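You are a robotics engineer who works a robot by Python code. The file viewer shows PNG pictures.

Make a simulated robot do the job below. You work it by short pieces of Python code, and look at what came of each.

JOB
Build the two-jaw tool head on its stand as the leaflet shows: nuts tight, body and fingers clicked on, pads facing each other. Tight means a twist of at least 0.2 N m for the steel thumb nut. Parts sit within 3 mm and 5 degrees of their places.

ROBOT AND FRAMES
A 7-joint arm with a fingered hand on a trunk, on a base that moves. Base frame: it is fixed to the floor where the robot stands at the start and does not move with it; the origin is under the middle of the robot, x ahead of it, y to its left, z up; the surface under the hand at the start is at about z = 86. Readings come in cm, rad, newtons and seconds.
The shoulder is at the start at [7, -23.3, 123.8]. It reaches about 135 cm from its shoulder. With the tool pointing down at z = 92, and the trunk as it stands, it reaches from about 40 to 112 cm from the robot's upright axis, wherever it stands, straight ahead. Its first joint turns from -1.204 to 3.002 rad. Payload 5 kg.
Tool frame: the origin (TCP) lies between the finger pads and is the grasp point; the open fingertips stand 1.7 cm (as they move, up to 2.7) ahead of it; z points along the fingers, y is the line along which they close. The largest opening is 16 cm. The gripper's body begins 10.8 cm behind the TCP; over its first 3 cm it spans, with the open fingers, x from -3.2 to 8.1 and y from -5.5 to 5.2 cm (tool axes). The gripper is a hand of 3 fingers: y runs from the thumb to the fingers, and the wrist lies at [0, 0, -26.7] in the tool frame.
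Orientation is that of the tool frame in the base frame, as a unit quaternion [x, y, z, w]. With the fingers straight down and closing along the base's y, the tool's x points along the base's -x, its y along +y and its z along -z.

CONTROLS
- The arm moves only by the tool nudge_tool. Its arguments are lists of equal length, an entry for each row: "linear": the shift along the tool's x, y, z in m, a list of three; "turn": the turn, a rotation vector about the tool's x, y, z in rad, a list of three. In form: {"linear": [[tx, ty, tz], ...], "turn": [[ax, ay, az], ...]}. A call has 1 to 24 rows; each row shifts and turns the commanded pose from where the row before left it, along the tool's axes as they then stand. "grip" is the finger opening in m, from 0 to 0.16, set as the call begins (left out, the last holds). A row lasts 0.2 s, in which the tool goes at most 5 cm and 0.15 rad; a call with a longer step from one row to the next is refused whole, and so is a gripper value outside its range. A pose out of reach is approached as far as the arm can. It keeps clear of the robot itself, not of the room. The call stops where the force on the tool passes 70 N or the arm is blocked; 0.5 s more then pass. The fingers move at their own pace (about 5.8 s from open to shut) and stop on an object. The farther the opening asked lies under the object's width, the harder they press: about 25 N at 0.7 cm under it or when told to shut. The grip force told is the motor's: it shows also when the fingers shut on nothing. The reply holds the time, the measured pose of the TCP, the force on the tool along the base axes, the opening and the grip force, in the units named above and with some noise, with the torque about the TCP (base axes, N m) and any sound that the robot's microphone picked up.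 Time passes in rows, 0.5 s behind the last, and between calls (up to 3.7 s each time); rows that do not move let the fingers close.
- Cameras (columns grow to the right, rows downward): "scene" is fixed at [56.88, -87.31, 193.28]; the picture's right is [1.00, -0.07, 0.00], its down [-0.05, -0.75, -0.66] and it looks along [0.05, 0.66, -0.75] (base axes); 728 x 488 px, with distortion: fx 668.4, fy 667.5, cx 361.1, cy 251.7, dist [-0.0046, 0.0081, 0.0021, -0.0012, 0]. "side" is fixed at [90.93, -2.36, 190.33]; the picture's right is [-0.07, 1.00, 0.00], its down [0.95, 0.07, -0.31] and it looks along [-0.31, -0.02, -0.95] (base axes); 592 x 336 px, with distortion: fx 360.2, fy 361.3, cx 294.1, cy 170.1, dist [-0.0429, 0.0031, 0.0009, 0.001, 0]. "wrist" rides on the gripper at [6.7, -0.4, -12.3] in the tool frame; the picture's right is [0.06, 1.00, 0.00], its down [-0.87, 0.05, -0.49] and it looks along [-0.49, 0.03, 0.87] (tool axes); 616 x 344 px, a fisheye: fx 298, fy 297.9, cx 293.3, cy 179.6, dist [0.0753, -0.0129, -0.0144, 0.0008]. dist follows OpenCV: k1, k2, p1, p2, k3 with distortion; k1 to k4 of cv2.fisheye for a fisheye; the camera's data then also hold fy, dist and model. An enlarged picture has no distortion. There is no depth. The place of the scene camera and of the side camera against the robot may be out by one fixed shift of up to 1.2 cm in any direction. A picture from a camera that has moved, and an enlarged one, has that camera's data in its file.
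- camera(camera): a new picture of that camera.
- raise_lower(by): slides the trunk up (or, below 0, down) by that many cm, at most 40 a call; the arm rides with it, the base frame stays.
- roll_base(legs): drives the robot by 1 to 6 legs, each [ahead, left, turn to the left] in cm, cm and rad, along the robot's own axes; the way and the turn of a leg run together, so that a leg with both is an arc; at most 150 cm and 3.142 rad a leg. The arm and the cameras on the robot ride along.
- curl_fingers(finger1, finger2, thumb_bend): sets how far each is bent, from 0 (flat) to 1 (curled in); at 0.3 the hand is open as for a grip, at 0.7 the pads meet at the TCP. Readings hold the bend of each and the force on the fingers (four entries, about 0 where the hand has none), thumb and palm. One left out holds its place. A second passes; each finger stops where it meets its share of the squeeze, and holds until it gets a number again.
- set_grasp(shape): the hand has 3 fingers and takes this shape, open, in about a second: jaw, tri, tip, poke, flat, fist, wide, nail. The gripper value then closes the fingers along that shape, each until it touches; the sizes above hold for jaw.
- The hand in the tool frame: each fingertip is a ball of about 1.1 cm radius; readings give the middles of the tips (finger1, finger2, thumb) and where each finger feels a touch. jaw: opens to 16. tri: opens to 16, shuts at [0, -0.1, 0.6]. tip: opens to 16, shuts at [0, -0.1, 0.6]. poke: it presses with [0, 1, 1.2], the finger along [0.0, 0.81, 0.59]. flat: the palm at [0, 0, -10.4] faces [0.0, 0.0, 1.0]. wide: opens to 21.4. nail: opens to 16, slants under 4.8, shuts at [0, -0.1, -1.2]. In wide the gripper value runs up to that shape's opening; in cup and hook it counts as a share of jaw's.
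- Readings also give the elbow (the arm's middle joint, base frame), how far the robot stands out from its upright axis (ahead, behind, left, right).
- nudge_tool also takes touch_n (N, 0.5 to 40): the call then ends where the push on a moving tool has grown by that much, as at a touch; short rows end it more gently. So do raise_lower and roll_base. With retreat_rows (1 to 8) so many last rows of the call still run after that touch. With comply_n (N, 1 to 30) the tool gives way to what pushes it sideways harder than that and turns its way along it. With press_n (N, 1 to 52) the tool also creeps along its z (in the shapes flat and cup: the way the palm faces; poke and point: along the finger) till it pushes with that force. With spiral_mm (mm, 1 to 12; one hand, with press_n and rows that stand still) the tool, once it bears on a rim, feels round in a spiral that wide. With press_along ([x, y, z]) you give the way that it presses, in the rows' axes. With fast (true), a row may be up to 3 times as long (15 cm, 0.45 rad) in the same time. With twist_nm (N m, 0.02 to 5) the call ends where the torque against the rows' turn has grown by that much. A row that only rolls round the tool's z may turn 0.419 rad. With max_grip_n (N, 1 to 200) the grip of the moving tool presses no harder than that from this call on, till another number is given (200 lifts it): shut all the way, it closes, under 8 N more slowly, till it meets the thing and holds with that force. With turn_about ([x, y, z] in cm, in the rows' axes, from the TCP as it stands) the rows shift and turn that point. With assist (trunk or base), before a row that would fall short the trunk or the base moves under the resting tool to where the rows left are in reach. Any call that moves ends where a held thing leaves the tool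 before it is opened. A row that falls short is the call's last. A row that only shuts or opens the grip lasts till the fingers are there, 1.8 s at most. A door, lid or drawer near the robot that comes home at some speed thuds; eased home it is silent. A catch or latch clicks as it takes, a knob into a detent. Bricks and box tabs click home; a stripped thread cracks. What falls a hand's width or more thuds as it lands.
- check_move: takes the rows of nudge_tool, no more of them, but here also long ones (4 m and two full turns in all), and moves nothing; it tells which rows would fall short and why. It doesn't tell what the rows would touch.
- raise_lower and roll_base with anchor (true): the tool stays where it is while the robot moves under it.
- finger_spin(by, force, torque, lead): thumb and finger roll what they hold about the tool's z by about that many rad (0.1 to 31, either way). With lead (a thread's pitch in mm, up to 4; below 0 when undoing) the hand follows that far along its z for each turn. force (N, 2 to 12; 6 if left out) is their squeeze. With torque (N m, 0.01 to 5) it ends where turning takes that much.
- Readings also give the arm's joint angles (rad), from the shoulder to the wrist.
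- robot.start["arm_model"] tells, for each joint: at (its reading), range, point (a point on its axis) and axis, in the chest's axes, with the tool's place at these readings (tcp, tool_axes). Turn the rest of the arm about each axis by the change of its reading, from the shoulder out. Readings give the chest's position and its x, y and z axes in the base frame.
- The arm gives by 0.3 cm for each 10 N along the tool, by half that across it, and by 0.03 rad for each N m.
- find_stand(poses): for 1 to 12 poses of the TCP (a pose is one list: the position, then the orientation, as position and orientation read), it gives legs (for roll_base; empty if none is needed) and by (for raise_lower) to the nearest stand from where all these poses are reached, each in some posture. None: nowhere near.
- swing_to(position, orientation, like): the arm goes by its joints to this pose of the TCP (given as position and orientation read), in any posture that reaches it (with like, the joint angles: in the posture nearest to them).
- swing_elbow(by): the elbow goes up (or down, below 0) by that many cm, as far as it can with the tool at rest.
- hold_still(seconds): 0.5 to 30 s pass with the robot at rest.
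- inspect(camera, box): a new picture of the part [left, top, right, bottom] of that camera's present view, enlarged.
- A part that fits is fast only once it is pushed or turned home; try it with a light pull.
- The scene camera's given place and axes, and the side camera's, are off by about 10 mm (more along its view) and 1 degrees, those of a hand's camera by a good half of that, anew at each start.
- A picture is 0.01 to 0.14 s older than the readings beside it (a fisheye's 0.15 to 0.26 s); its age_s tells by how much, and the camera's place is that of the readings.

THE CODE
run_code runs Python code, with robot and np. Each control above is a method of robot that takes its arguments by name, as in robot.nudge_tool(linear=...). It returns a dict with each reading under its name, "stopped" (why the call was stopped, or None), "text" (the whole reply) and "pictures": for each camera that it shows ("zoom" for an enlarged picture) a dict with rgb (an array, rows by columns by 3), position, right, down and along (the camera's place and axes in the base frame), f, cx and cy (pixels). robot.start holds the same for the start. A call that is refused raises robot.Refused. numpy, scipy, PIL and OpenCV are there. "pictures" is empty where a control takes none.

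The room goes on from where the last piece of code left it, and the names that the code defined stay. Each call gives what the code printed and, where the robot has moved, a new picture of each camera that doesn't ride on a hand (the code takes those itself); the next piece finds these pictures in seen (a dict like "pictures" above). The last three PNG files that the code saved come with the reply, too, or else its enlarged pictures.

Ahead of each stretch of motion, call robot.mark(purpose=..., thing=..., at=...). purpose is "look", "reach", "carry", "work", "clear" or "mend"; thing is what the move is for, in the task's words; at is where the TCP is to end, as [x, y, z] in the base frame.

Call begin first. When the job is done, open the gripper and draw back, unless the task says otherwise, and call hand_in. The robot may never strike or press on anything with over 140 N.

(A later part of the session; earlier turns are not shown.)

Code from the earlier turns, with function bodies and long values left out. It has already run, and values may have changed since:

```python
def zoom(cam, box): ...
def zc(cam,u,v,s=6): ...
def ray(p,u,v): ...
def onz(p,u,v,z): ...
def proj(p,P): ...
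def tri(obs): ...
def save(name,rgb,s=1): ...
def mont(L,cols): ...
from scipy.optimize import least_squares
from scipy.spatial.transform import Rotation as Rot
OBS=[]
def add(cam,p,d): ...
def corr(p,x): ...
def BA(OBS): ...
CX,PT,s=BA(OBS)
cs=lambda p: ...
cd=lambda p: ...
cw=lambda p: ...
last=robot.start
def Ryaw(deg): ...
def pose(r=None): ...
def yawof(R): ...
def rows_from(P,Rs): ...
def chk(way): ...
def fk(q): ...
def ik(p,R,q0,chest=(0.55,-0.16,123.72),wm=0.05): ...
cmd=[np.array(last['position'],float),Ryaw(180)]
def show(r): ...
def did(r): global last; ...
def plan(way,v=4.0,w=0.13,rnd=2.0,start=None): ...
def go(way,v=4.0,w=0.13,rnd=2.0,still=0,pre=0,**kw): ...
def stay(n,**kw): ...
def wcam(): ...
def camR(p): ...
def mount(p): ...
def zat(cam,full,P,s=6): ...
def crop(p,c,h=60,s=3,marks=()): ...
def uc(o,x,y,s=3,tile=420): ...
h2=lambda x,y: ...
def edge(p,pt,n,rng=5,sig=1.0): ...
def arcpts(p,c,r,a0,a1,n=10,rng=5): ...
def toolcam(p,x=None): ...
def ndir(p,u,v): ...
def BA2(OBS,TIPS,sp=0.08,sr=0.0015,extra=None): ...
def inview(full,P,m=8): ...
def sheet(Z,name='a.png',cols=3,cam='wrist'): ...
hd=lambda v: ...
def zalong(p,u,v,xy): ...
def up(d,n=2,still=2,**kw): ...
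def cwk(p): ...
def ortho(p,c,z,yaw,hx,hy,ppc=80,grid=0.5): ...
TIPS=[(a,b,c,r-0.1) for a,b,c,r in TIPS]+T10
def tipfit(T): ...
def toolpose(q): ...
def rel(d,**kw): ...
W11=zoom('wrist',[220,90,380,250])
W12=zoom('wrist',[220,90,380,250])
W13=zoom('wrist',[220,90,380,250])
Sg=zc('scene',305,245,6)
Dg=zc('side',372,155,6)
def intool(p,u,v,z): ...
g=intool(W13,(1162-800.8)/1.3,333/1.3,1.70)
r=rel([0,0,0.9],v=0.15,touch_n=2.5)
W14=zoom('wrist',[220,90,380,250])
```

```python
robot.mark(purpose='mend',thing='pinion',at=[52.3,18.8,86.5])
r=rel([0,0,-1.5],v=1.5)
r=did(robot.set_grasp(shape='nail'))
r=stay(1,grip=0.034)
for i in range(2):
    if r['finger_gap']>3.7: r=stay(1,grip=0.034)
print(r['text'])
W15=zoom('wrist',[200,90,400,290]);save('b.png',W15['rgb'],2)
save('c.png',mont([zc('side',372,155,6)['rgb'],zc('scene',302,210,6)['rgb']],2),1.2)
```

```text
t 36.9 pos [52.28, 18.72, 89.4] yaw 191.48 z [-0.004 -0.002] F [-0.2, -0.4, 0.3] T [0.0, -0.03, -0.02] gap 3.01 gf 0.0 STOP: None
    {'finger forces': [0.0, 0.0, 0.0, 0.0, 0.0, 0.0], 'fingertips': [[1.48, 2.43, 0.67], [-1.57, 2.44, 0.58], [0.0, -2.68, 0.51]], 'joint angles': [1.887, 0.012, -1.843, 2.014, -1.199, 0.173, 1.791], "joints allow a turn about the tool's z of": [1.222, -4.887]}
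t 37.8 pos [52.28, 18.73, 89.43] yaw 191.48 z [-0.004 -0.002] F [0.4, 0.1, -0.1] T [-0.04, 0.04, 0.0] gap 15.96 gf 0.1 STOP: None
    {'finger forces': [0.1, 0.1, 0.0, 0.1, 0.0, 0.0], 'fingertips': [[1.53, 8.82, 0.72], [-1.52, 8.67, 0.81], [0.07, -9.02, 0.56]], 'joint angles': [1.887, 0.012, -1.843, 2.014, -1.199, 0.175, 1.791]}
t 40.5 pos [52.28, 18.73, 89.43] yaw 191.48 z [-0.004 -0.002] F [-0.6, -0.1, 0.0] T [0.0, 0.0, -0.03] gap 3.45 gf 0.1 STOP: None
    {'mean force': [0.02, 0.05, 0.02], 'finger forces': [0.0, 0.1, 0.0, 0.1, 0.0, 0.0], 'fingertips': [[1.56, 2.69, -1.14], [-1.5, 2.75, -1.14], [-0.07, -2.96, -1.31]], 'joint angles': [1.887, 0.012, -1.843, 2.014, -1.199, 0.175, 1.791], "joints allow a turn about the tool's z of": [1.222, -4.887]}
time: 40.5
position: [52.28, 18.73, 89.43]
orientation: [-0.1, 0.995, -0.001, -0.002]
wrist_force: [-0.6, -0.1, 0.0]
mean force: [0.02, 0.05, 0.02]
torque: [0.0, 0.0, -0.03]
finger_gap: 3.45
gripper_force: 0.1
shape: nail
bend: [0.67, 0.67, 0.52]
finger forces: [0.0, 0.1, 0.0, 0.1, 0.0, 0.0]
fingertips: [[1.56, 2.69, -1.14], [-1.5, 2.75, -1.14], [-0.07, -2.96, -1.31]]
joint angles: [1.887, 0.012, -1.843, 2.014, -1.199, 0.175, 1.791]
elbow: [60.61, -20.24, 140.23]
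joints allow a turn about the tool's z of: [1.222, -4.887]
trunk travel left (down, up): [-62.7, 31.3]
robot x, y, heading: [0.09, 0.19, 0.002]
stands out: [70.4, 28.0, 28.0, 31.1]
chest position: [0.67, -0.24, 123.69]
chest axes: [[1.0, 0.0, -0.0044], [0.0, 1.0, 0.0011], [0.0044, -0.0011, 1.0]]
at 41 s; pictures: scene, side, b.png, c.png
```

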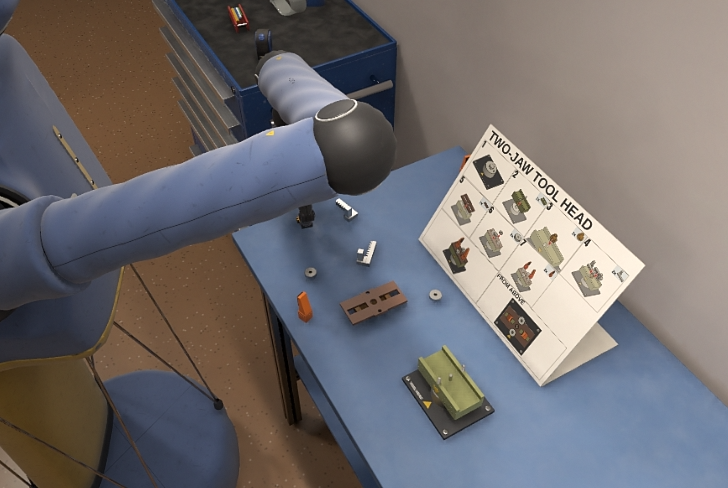

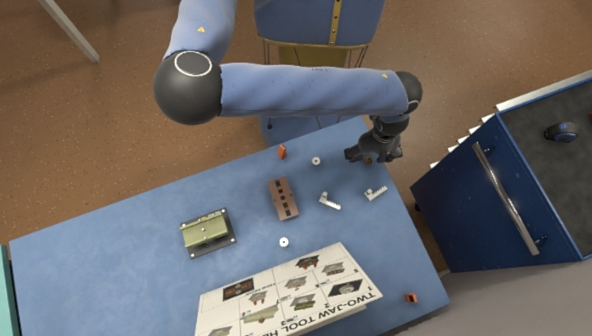

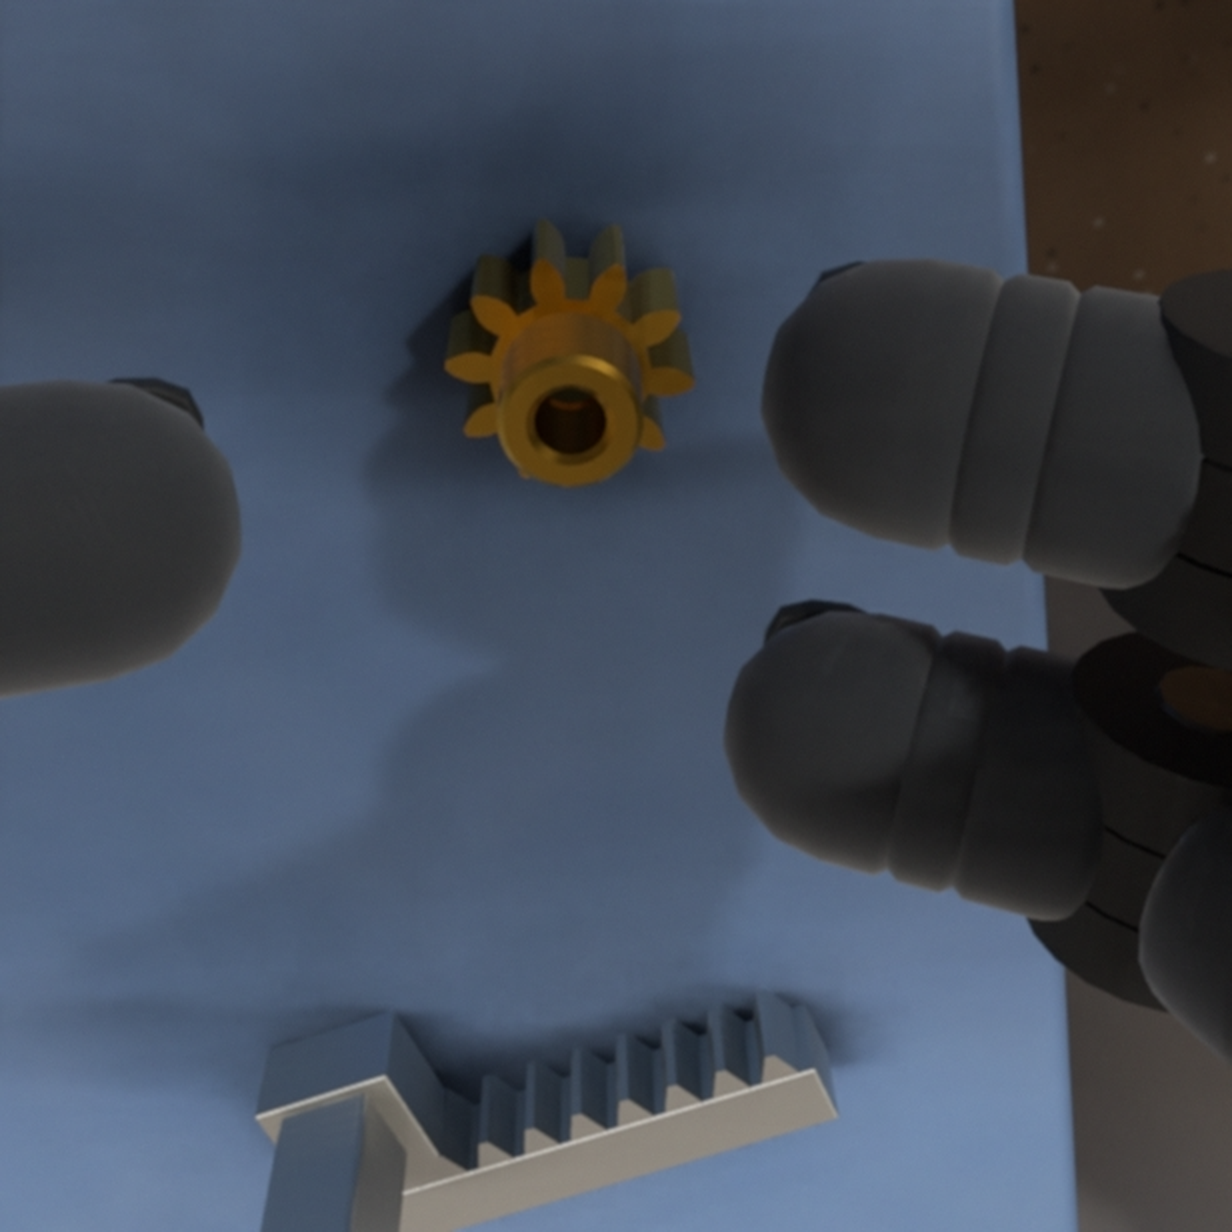

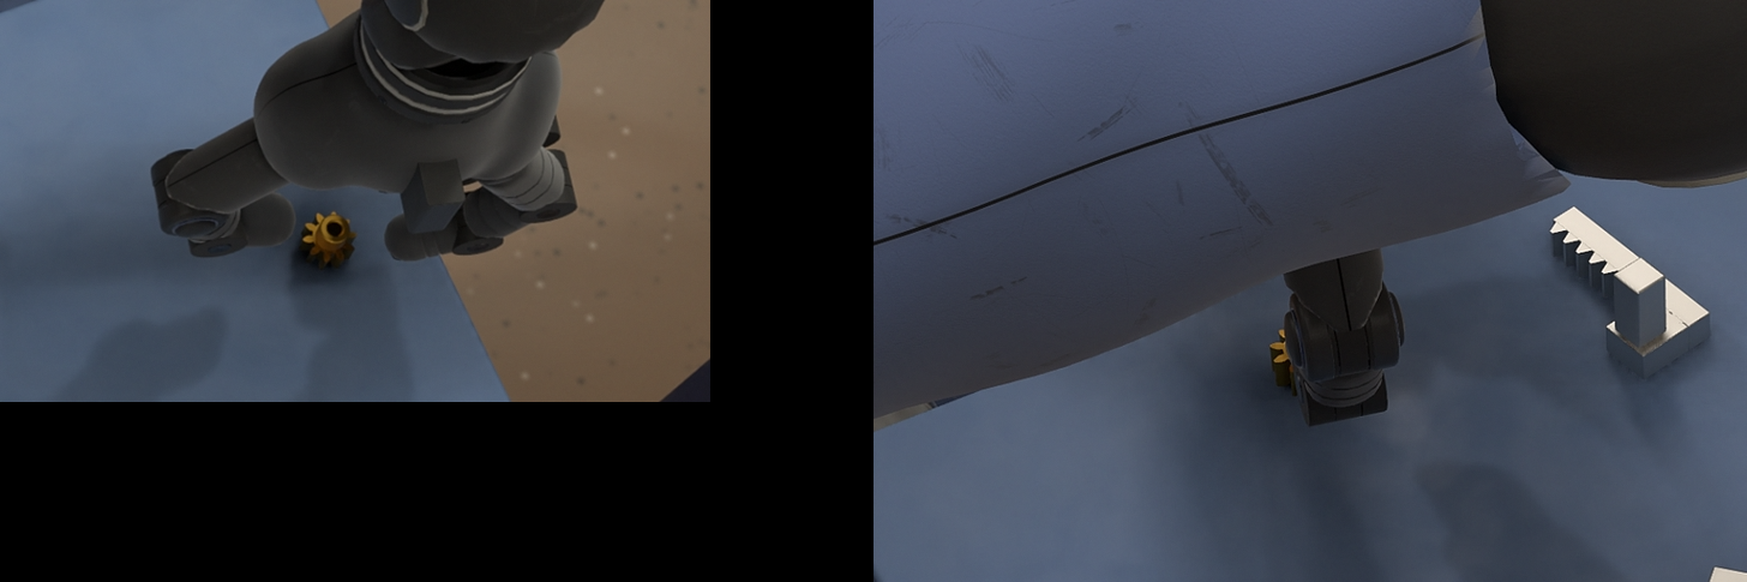

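```python
g=intool(W15,*h2(570,423),1.27);print(g)
robot.mark(purpose='mend',thing='pinion',at=[52.35,18.8,86.0])
r=rel([g[0]+0.04,g[1]-0.33,2.8],v=1.4)
r=rel([0,0,1.0],v=0.18,touch_n=2.5)
W16=zoom('wrist',[220,110,380,270])
r=stay(1,grip=0.0,max_grip_n=5,press_n=3)
print(r['text'])
W17=zoom('wrist',[220,110,380,270]);save('b.png',mont([W16['rgb'],W17['rgb']],2),1.3)
```

```text
[-0.056  0.333  1.27 ]
t 41.8 pos [52.28, 18.75, 86.45] yaw 191.48 z [-0.004 -0.004] F [0.1, -0.3, -0.2] T [0.0, 0.02, 0.0] gap 3.47 gf 0.1 STOP: None
    {'finger forces': [0.1, 0.1, 0.1, 0.1, 0.0, 0.0], 'fingertips': [[1.57, 2.81, -1.2], [-1.5, 2.75, -1.14], [-0.07, -2.96, -1.31]], 'joint angles': [1.848, 0.003, -1.871, 2.005, -1.19, 0.131, 1.784], "joints allow a turn about the tool's z of": [1.222, -4.887]}
t 43.7 pos [52.46, 18.78, 85.97] yaw 191.48 z [-0.004 -0.002] F [0.1, -0.8, 0.4] T [-0.01, -0.01, 0.04] gap 3.47 gf 0.0 STOP: stopped in row 7: the force on the tool changed by as much as was asked; the commanded pose now lies on the row's line, as far along as the tool got
    {'finger forces': [0.0, 0.1, 0.1, 0.1, 0.0, 0.0], 'fingertips': [[1.53, 2.76, -1.19], [-1.5, 2.8, -1.12], [0.02, -2.87, -1.31]], 'joint angles': [1.84, 0.002, -1.876, 2.002, -1.189, 0.122, 1.78], "joints allow a turn about the tool's z of": [1.222, -4.887], 'stopped in row 7': "the force on the tool changed by as much as was asked; the commanded pose now lies on the row's line, as far along as the tool got"}
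t 45.9 pos [52.37, 18.66, 85.8] yaw 191.48 z [-0.004 -0.002] F [-0.4, 0.4, 2.3] T [0.01, -0.04, 0.0] gap 1.23 gf 5.1 STOP: None
    {'finger forces': [2.9, 3.3, 0.0, 0.1, 4.7, 0.1], 'fingertips': [[1.54, 1.54, -1.19], [-1.47, 1.59, -1.21], [-0.07, -2.01, -1.38]], 'touch': [[0.77, 1.01, -1.16], [-0.76, 1.28, -1.01], [0.08, -1.1, -1.17]], 'joint angles': [1.838, 0.002, -1.876, 2.002, -1.189, 0.12, 1.78], "joints allow a turn about the tool's z of": [1.222, -4.887]}
time: 45.9
position: [52.37, 18.66, 85.8]
orientation: [-0.1, 0.995, -0.001, -0.002]
wrist_force: [-0.4, 0.4, 2.3]
torque: [0.01, -0.04, 0.0]
finger_gap: 1.23
gripper_force: 5.1
shape: nail
bend: [0.73, 0.73, 0.57]
finger forces: [2.9, 3.3, 0.0, 0.1, 4.7, 0.1]
fingertips: [[1.54, 1.54, -1.19], [-1.47, 1.59, -1.21], [-0.07, -2.01, -1.38]]
touch: [[0.77, 1.01, -1.16], [-0.76, 1.28, -1.01], [0.08, -1.1, -1.17]]
joint angles: [1.838, 0.002, -1.876, 2.002, -1.189, 0.12, 1.78]
elbow: [61.47, -19.94, 137.5]
joints allow a turn about the tool's z of: [1.222, -4.887]
trunk travel left (down, up): [-62.8, 31.2]
robot x, y, heading: [0.09, 0.19, 0.002]
stands out: [70.9, 28.0, 28.0, 31.1]
chest position: [0.65, -0.24, 123.7]
chest axes: [[1.0, 0.0, -0.0043], [0.0, 1.0, 0.0012], [0.0043, -0.0012, 1.0]]
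at 46 s; pictures: scene, side, b.png
```

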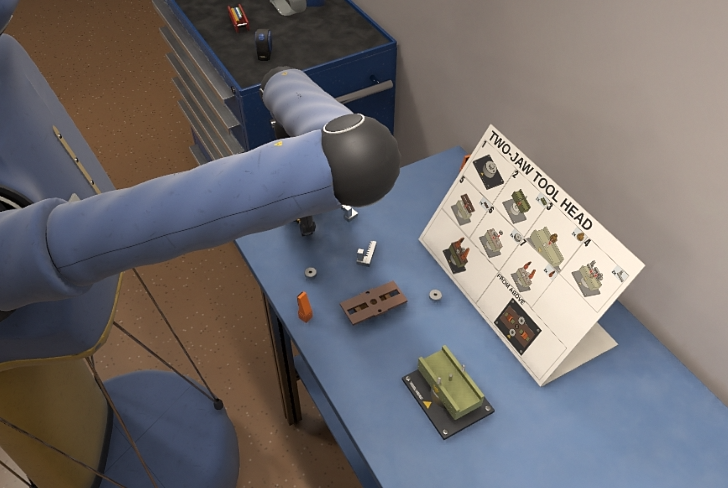

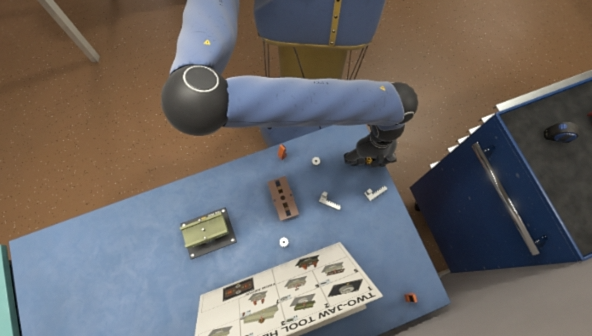

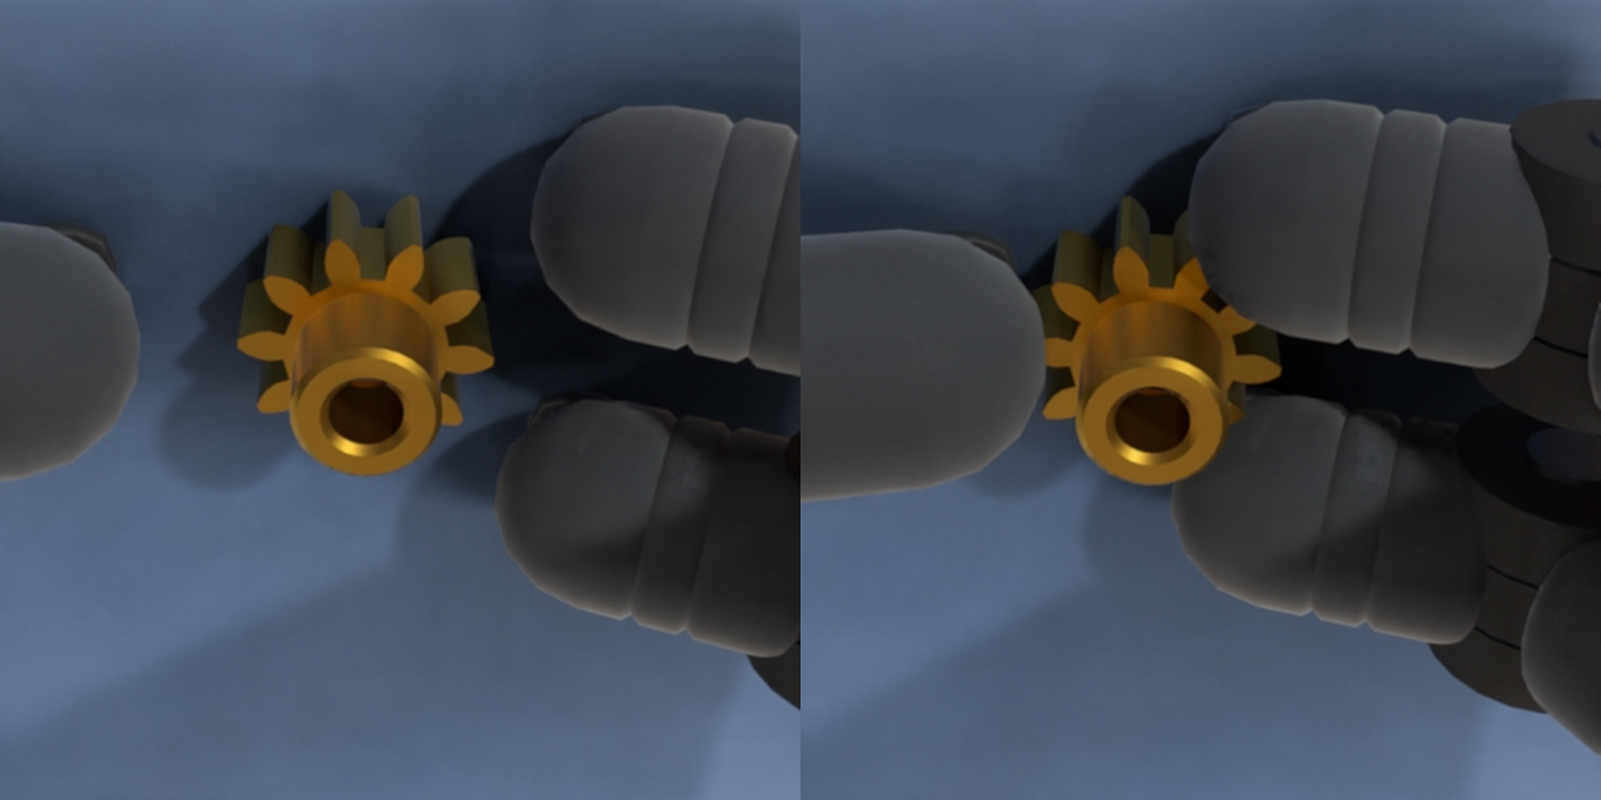

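```python
robot.mark(purpose='carry',thing='pinion',at=[78.1,-27.9,92.6])
cmd[0]=np.array([52.37,18.7,85.72])
r=rel([0,0,-2.4],v=0.8,still=2)
W18=zoom('wrist',[220,110,380,270]);save('b.png',mont([W17['rgb'],W18['rgb']],2),1.3)
```

```text
t 47.4 pos [52.4, 18.71, 88.1] yaw 191.48 z [-0.004 -0.002] F [1.0, -0.3, -1.4] T [0.01, -0.01, 0.0] gap 1.24 gf 4.6 STOP: None
    {'mean force': [0.53, 0.05, -0.36], 'finger forces': [2.5, 2.6, 0.1, 0.1, 3.8, 0.1], 'fingertips': [[1.54, 1.54, -1.19], [-1.47, 1.59, -1.21], [-0.07, -2.01, -1.38]], 'touch': [[0.86, 1.07, -1.1], [-0.69, 1.12, -1.03], [0.14, -0.95, -1.21]], 'joint angles': [1.862, 0.01, -1.848, 2.009, -1.204, 0.152, 1.785], "joints allow a turn about the tool's z of": [1.222, -4.887]}
at 47 s; pictures: scene, side, b.png
```

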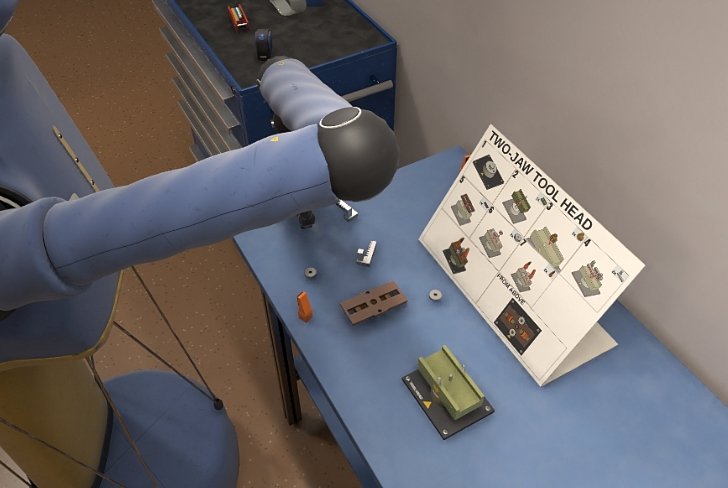

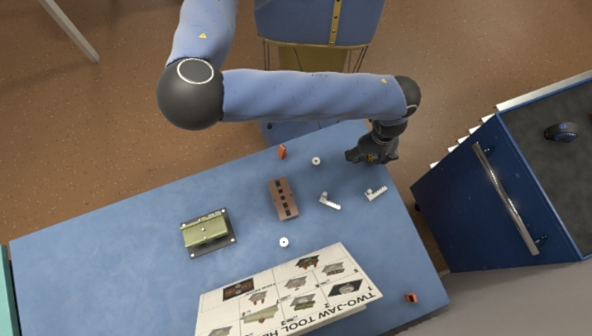

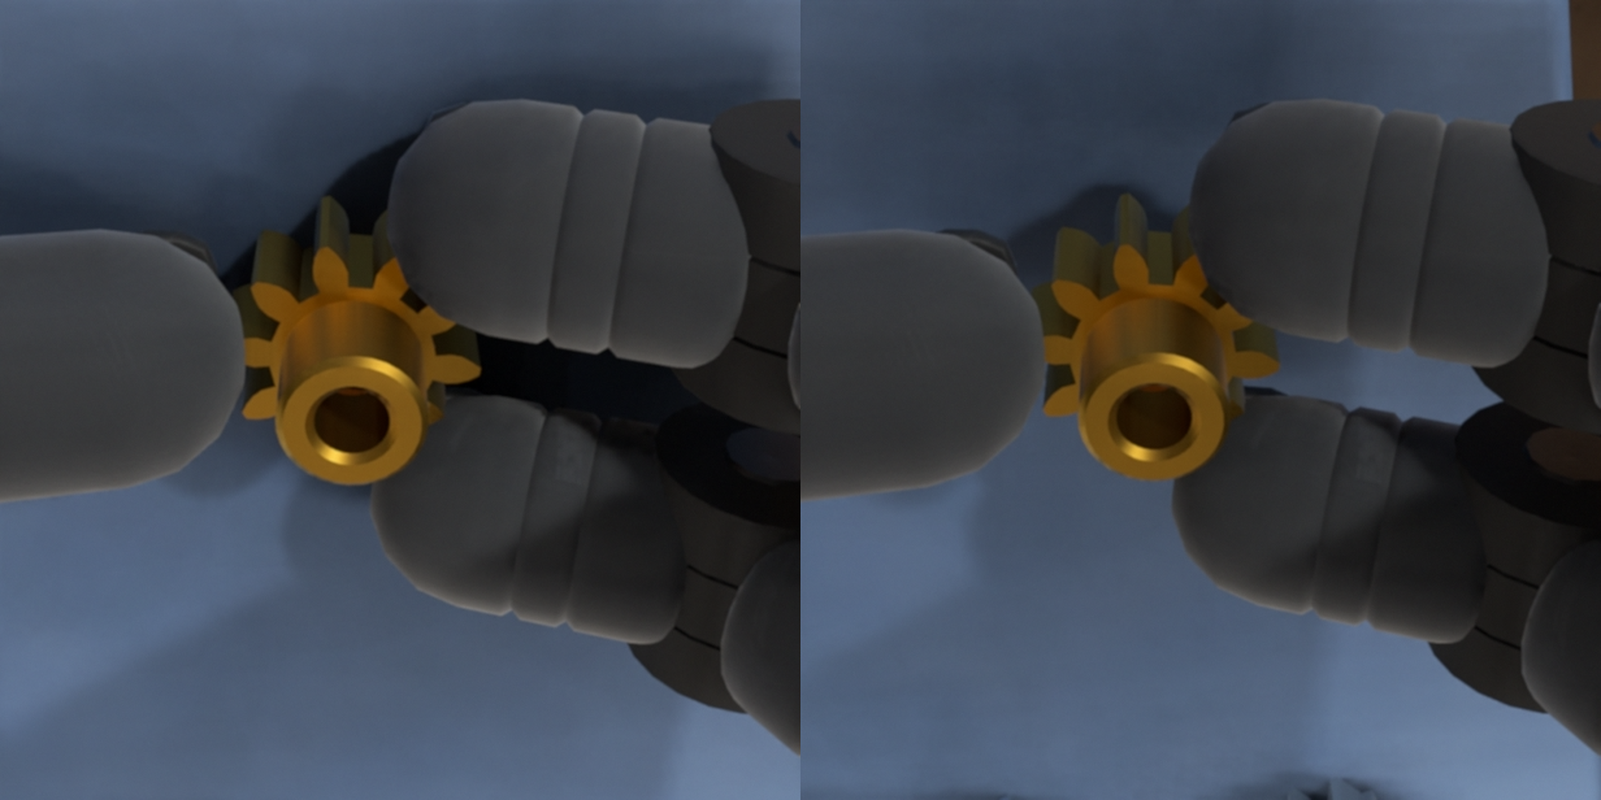

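```python
robot.mark(purpose='carry',thing='pinion',at=[78.1,-27.8,92.4])
r=go([((54,17,96),192),((76,-24,98.5),204),((78.1,-27.75,95.0),205.05)],v=4.2)
w19=wcam();mount(w19)
W19=zoom('wrist',[220,110,380,270]);W19b=zoom('wrist',[130,20,450,340]);S19=zc('scene',448,375,6);D19=zc('side',205,230,6)
save('a.png',mont([S19['rgb'],D19['rgb']],1),2)
save('b.png',mont([W18['rgb'],W19['rgb']],2),1.3);save('c.png',W19b['rgb'],2)
```

```text
t 51.0 pos [78.06, -27.84, 94.97] yaw 204.82 z [-0.003 -0.005] F [1.0, -0.5, -1.4] T [-0.02, 0.04, -0.02] gap 1.24 gf 5.2 STOP: None
    {'finger forces': [2.5, 2.5, 0.0, 0.0, 3.6, 0.0], 'fingertips': [[1.54, 1.54, -1.19], [-1.47, 1.59, -1.21], [-0.07, -2.01, -1.38]], 'touch': [[0.76, 1.04, -1.13], [-0.69, 1.14, -1.15], [0.15, -0.99, -1.17]], 'joint angles': [2.073, 0.679, -2.176, 1.789, -1.227, 0.311, 0.613], "joints allow a turn about the tool's z of": [2.443, -3.665]}
mount [  6.628  -0.568 -12.247] [-0.414 -0.388  1.472]  vs cmd [  6.646  -0.569 -12.25 ] [-0.407 -0.387  1.476]
at 51 s; pictures: scene, side, a.png, b.png, c.png
```

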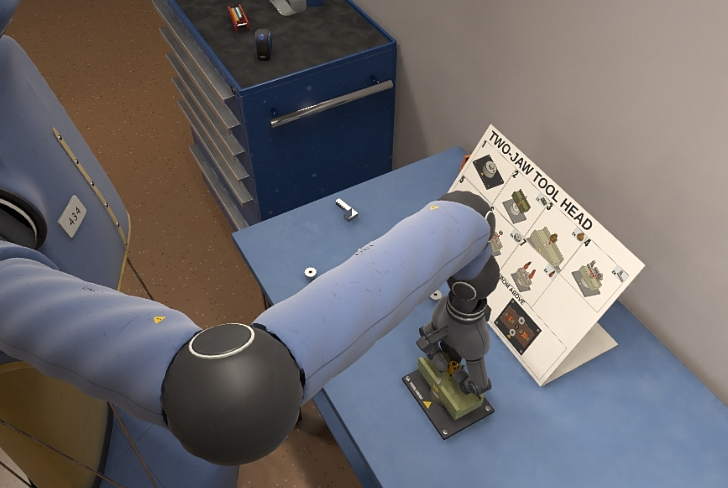

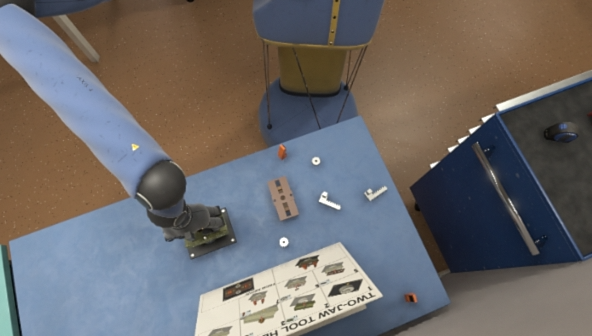

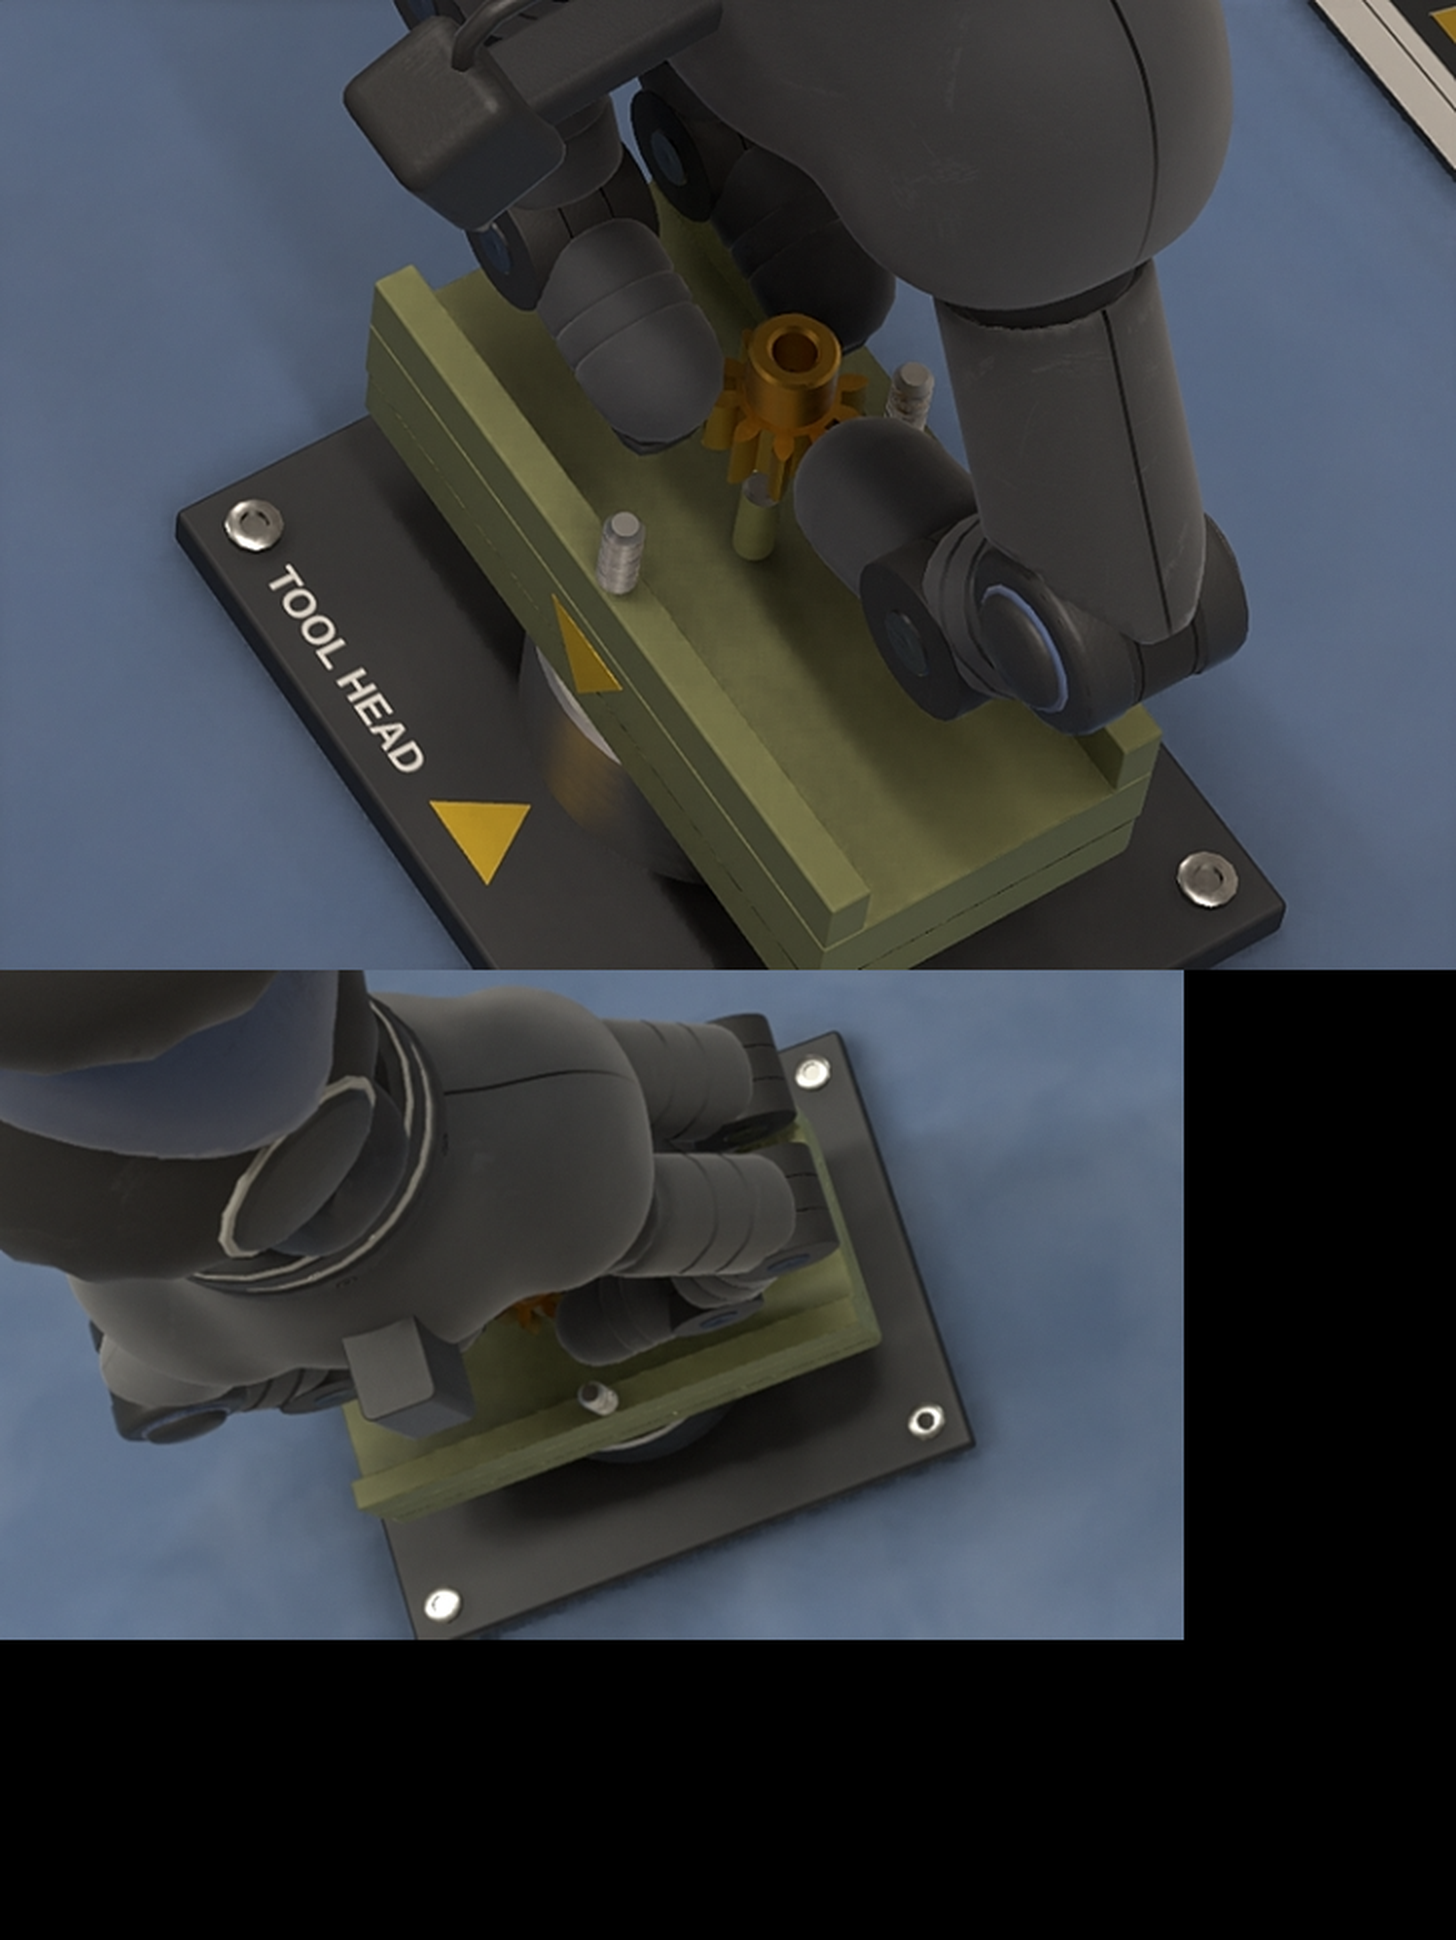

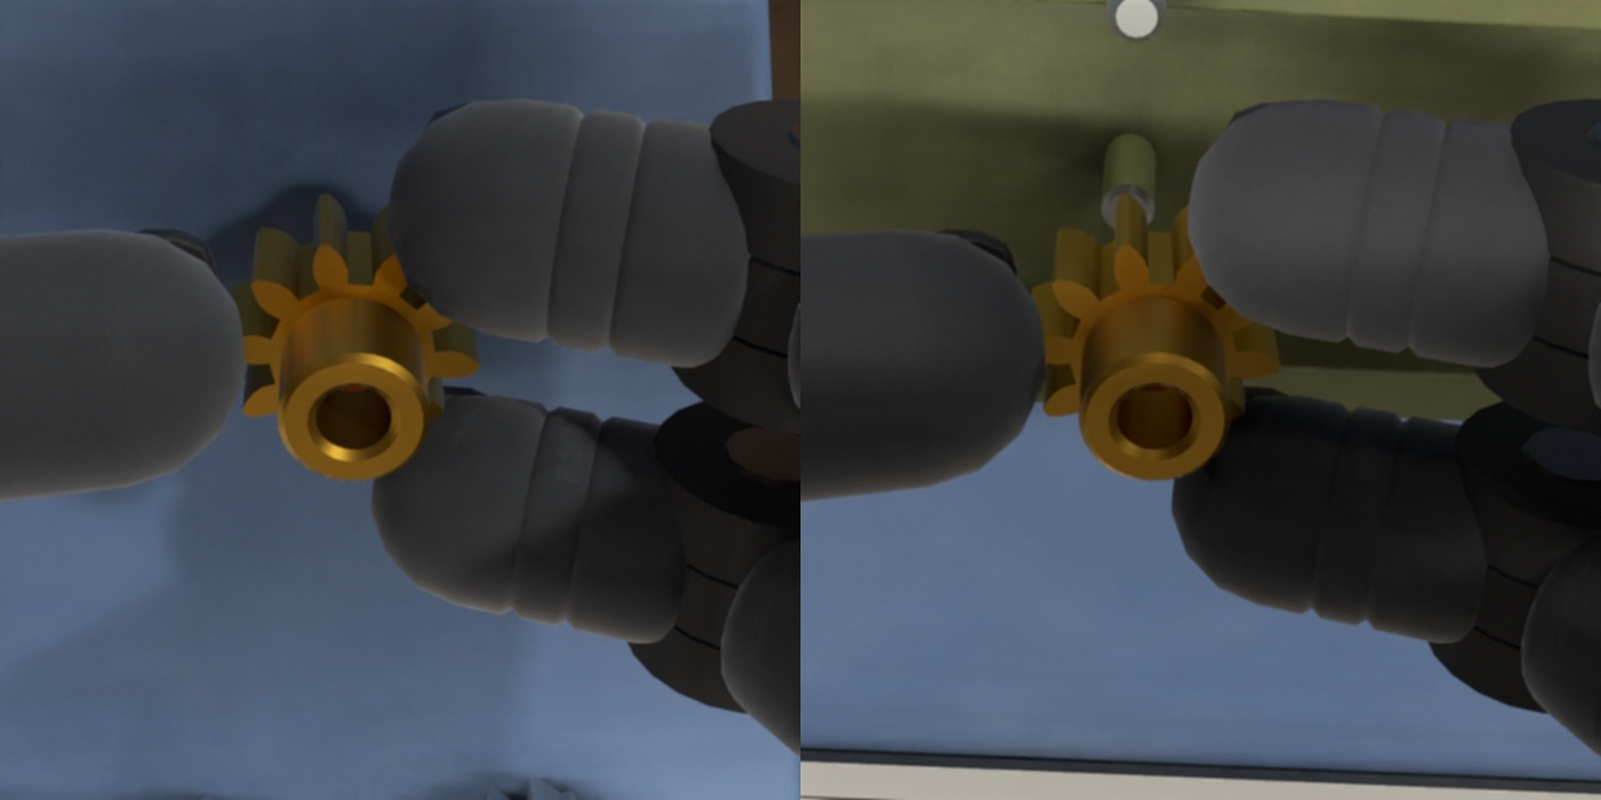

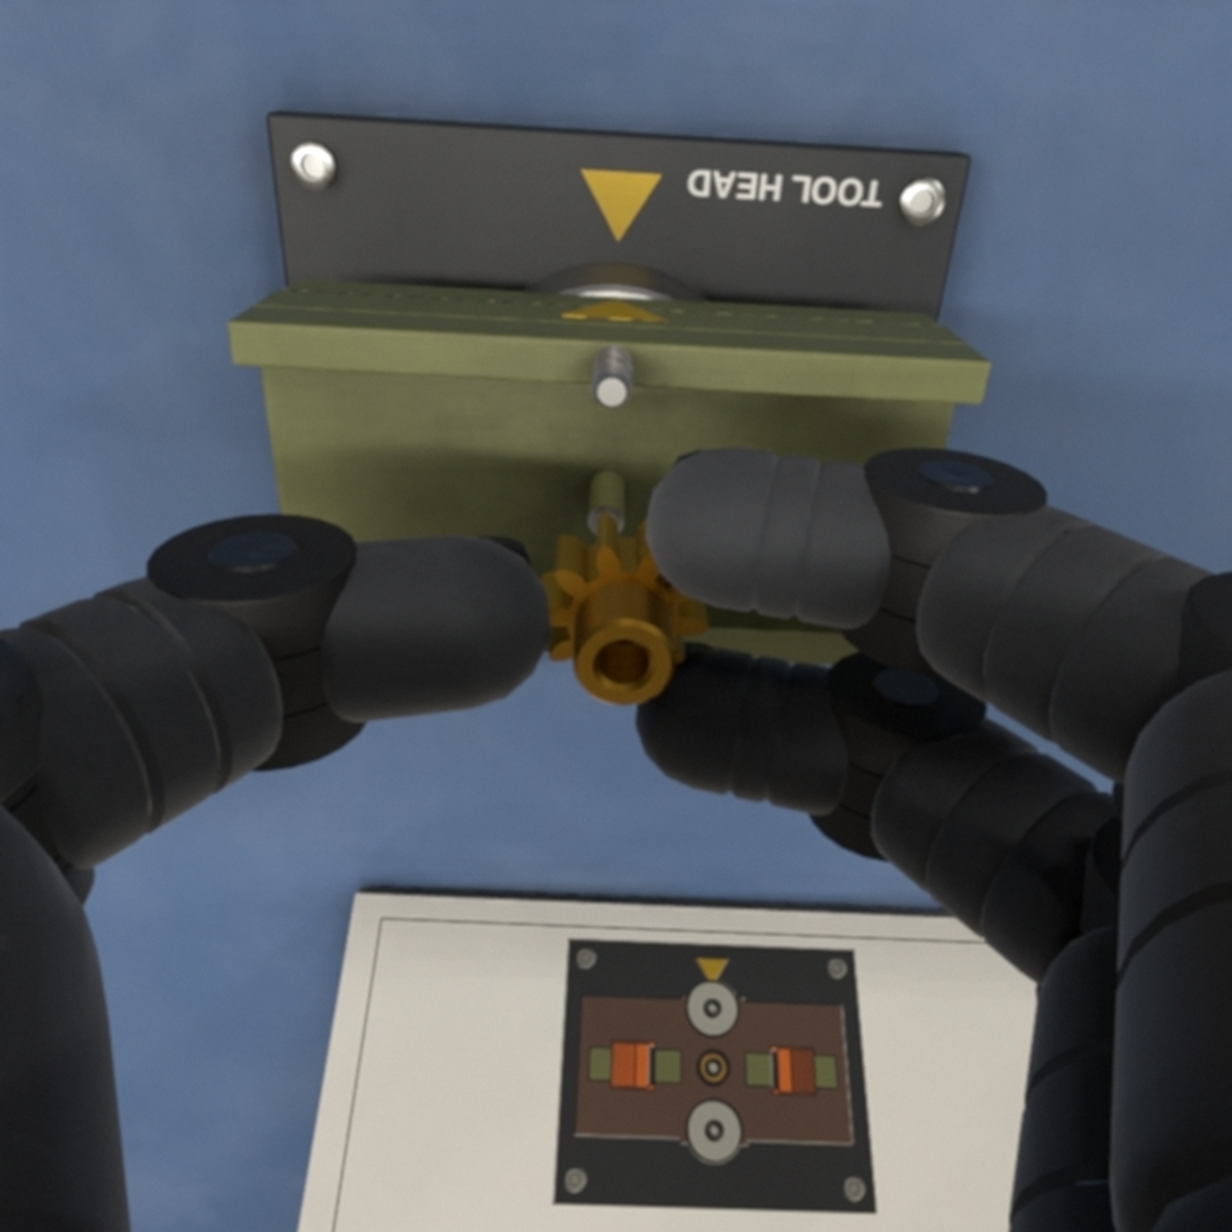

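```python
h13=lambda x,y:(((x%800.8)+.5)/1.3-.5,(y+.5)/1.3-.5)
add('wrist',W19b,dict(sFR=h2(312,163.5),sFL=h2(922,201),B2=h2(230,321),B4=h2(990,363)))
add('wrist',W19,dict(Sf=h13(1136,17)))
add('wrist',W19,dict(g19=h13(1154.3,419.5)));add('scene',S19,dict(g19=h2(795,349)))
CX,P2,KX=BA2(OBS,TIPS);PT.update(P2);print(CX);print(KX[tuple(W19['position'])])
print(PT['g19'],PT['Ax'],(PT['Sf']+PT['Sb'])/2)
def fitpose(obs,x0,prior=None):
    def f(x):
        R=Rot.from_euler('zyx',x[3:],degrees=True).as_matrix();r=[]
        for p,m,uv in obs:
            X=x[:3]+R@np.array(m,float);o,d=ray(p,*uv);s=np.hypot(np.linalg.norm(X-o)/p['f']*0.7,0.01)
            r+=list(np.cross(d,X-o)/s)
        if prior is not None: r+=list((x-x0)/np.array(prior))
        return np.array(r)
    s=least_squares(f,np.array(x0,float),loss='soft_l1',f_scale=2)
    print('res',np.linalg.norm(s.fun[:3*len(obs)].reshape(-1,3),axis=1).round(1));return s.x
tt=lambda a,z,r=1.19:(r*np.cos(np.radians(a)),r*np.sin(np.radians(a)),z)
pw,ps_=cwk(W19),cs(S19)
obs=[(pw,(0,0,2.15),h13(1154.3,419.5)),(ps_,(0,0,2.15),h2(795,349)),(pw,tt(-90,1.05),h13(1279,367)),(pw,tt(18,1.05),h13(1126,246)),(pw,tt(18,0),h13(1126,195)),(pw,tt(54,1.05),h13(1053,285)),(pw,tt(126,1.05),h13(1044,412)),(pw,tt(54,0),h13(1059,231))]
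xg=fitpose(obs,np.r_[PT['g19']-[0,0,2.15],205,0,0]);print(xg,xg[:3]-PT['Ax'])
t,R=toolpose(pw);print('tool',t,yawof(R),R[:,2],last['position'],cmd[0])
def overlay(p,pts,c,h,s):
    return crop(p,proj(p,c)[0],h,s,list(proj(p,pts)))[0]
Rg=Rot.from_euler('zyx',xg[3:],degrees=True).as_matrix()
pts=[xg[:3]+Rg@np.array(tt(18+36*k,z)) for k in range(10) for z in (0,1.05)]
save('a.png',mont([overlay(pw,pts,xg[:3]+[0,0,1],140,2.5),overlay(ps_,pts,xg[:3]+[0,0,1],70,5)],2))
```

```text
rms 1.1989981927003197 [('scene', 'g19', np.float64(11.0)), ('wrist', 'g19', np.float64(2.6)), ('wrist', 'B4', np.float64(2.3)), ('scene', 'B2', np.float64(2.2)), ('wrist', 'B2', np.float64(2.1))]
{'scene': array([ 0.487, -1.606, -1.671, -0.   ,  0.005,  0.003]), 'side': array([ 0.62 , -0.752, -1.634, -0.004,  0.001, -0.004]), 'wrist': array([ 0.284,  0.23 , -0.304, -0.008,  0.002,  0.007])}
[ 0.438  0.032 -0.148 -0.001  0.002  0.   ]
[ 78.188 -27.19   96.772] [ 77.985 -27.627  93.222] [ 77.988 -27.629  94.279]
res [ 1.  16.9  2.2  1.2  1.8  2.4  2.2  1.1]
[ 77.991 -27.332  95.025 202.032   0.55   -1.3  ] [0.006 0.295 1.803]
tool [ 77.956 -27.565  95.072] 204.8241303752283 [-0.002 -0.002 -1.   ] [78.06, -27.84, 94.97] [ 78.1  -27.75  95.  ]
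at 51 s; pictures: a.png
```

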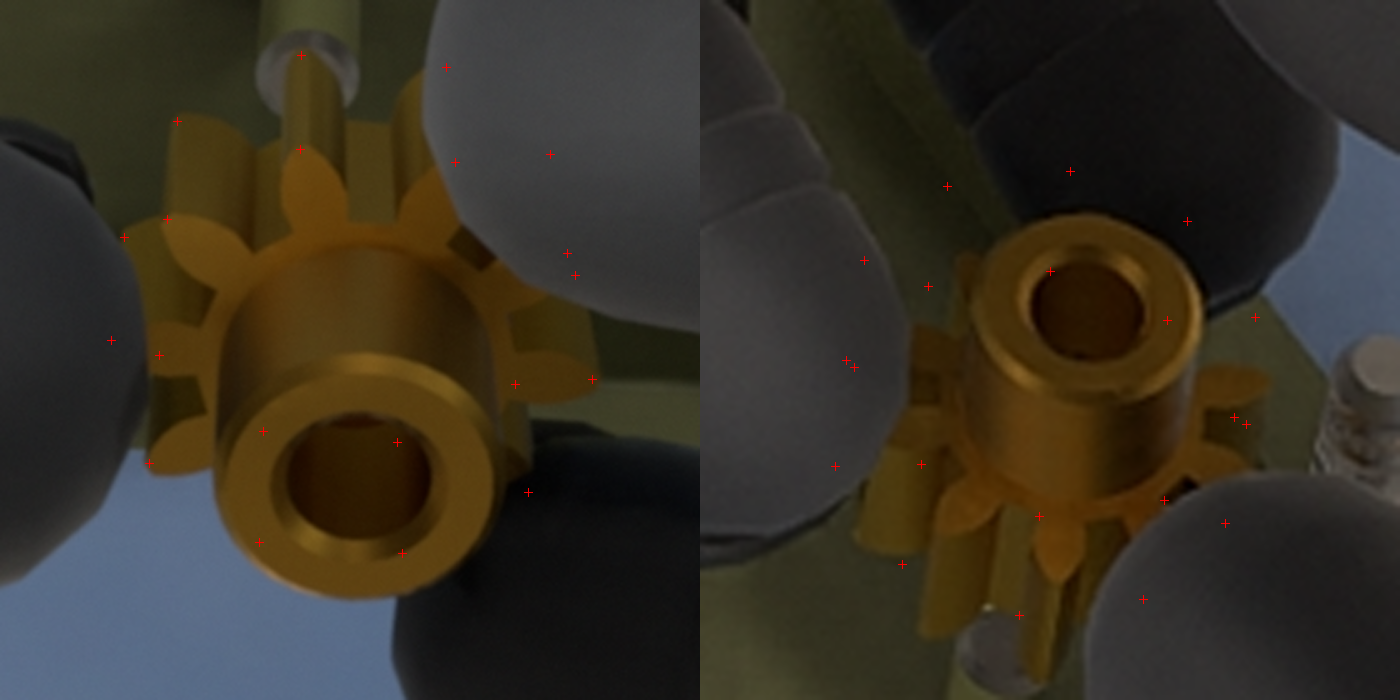

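```python
W20=zoom('wrist',[220,110,380,270]);W20b=zoom('wrist',[130,20,450,340]);S20=zc('scene',448,375,6)
print(W19['position'],W20['position'],W19['age_s'],W20['age_s'],S19['age_s'],S20['age_s'])
save('b.png',mont([W19['rgb'],W20['rgb']],2),1.3);save('a.png',mont([S19['rgb'],S20['rgb']],2))
```

```text
[ 72.32 -31.08 107.25] [ 72.32 -31.08 107.25] 0.21 0.21 0.016 0.016
at 51 s; pictures: b.png, a.png
```

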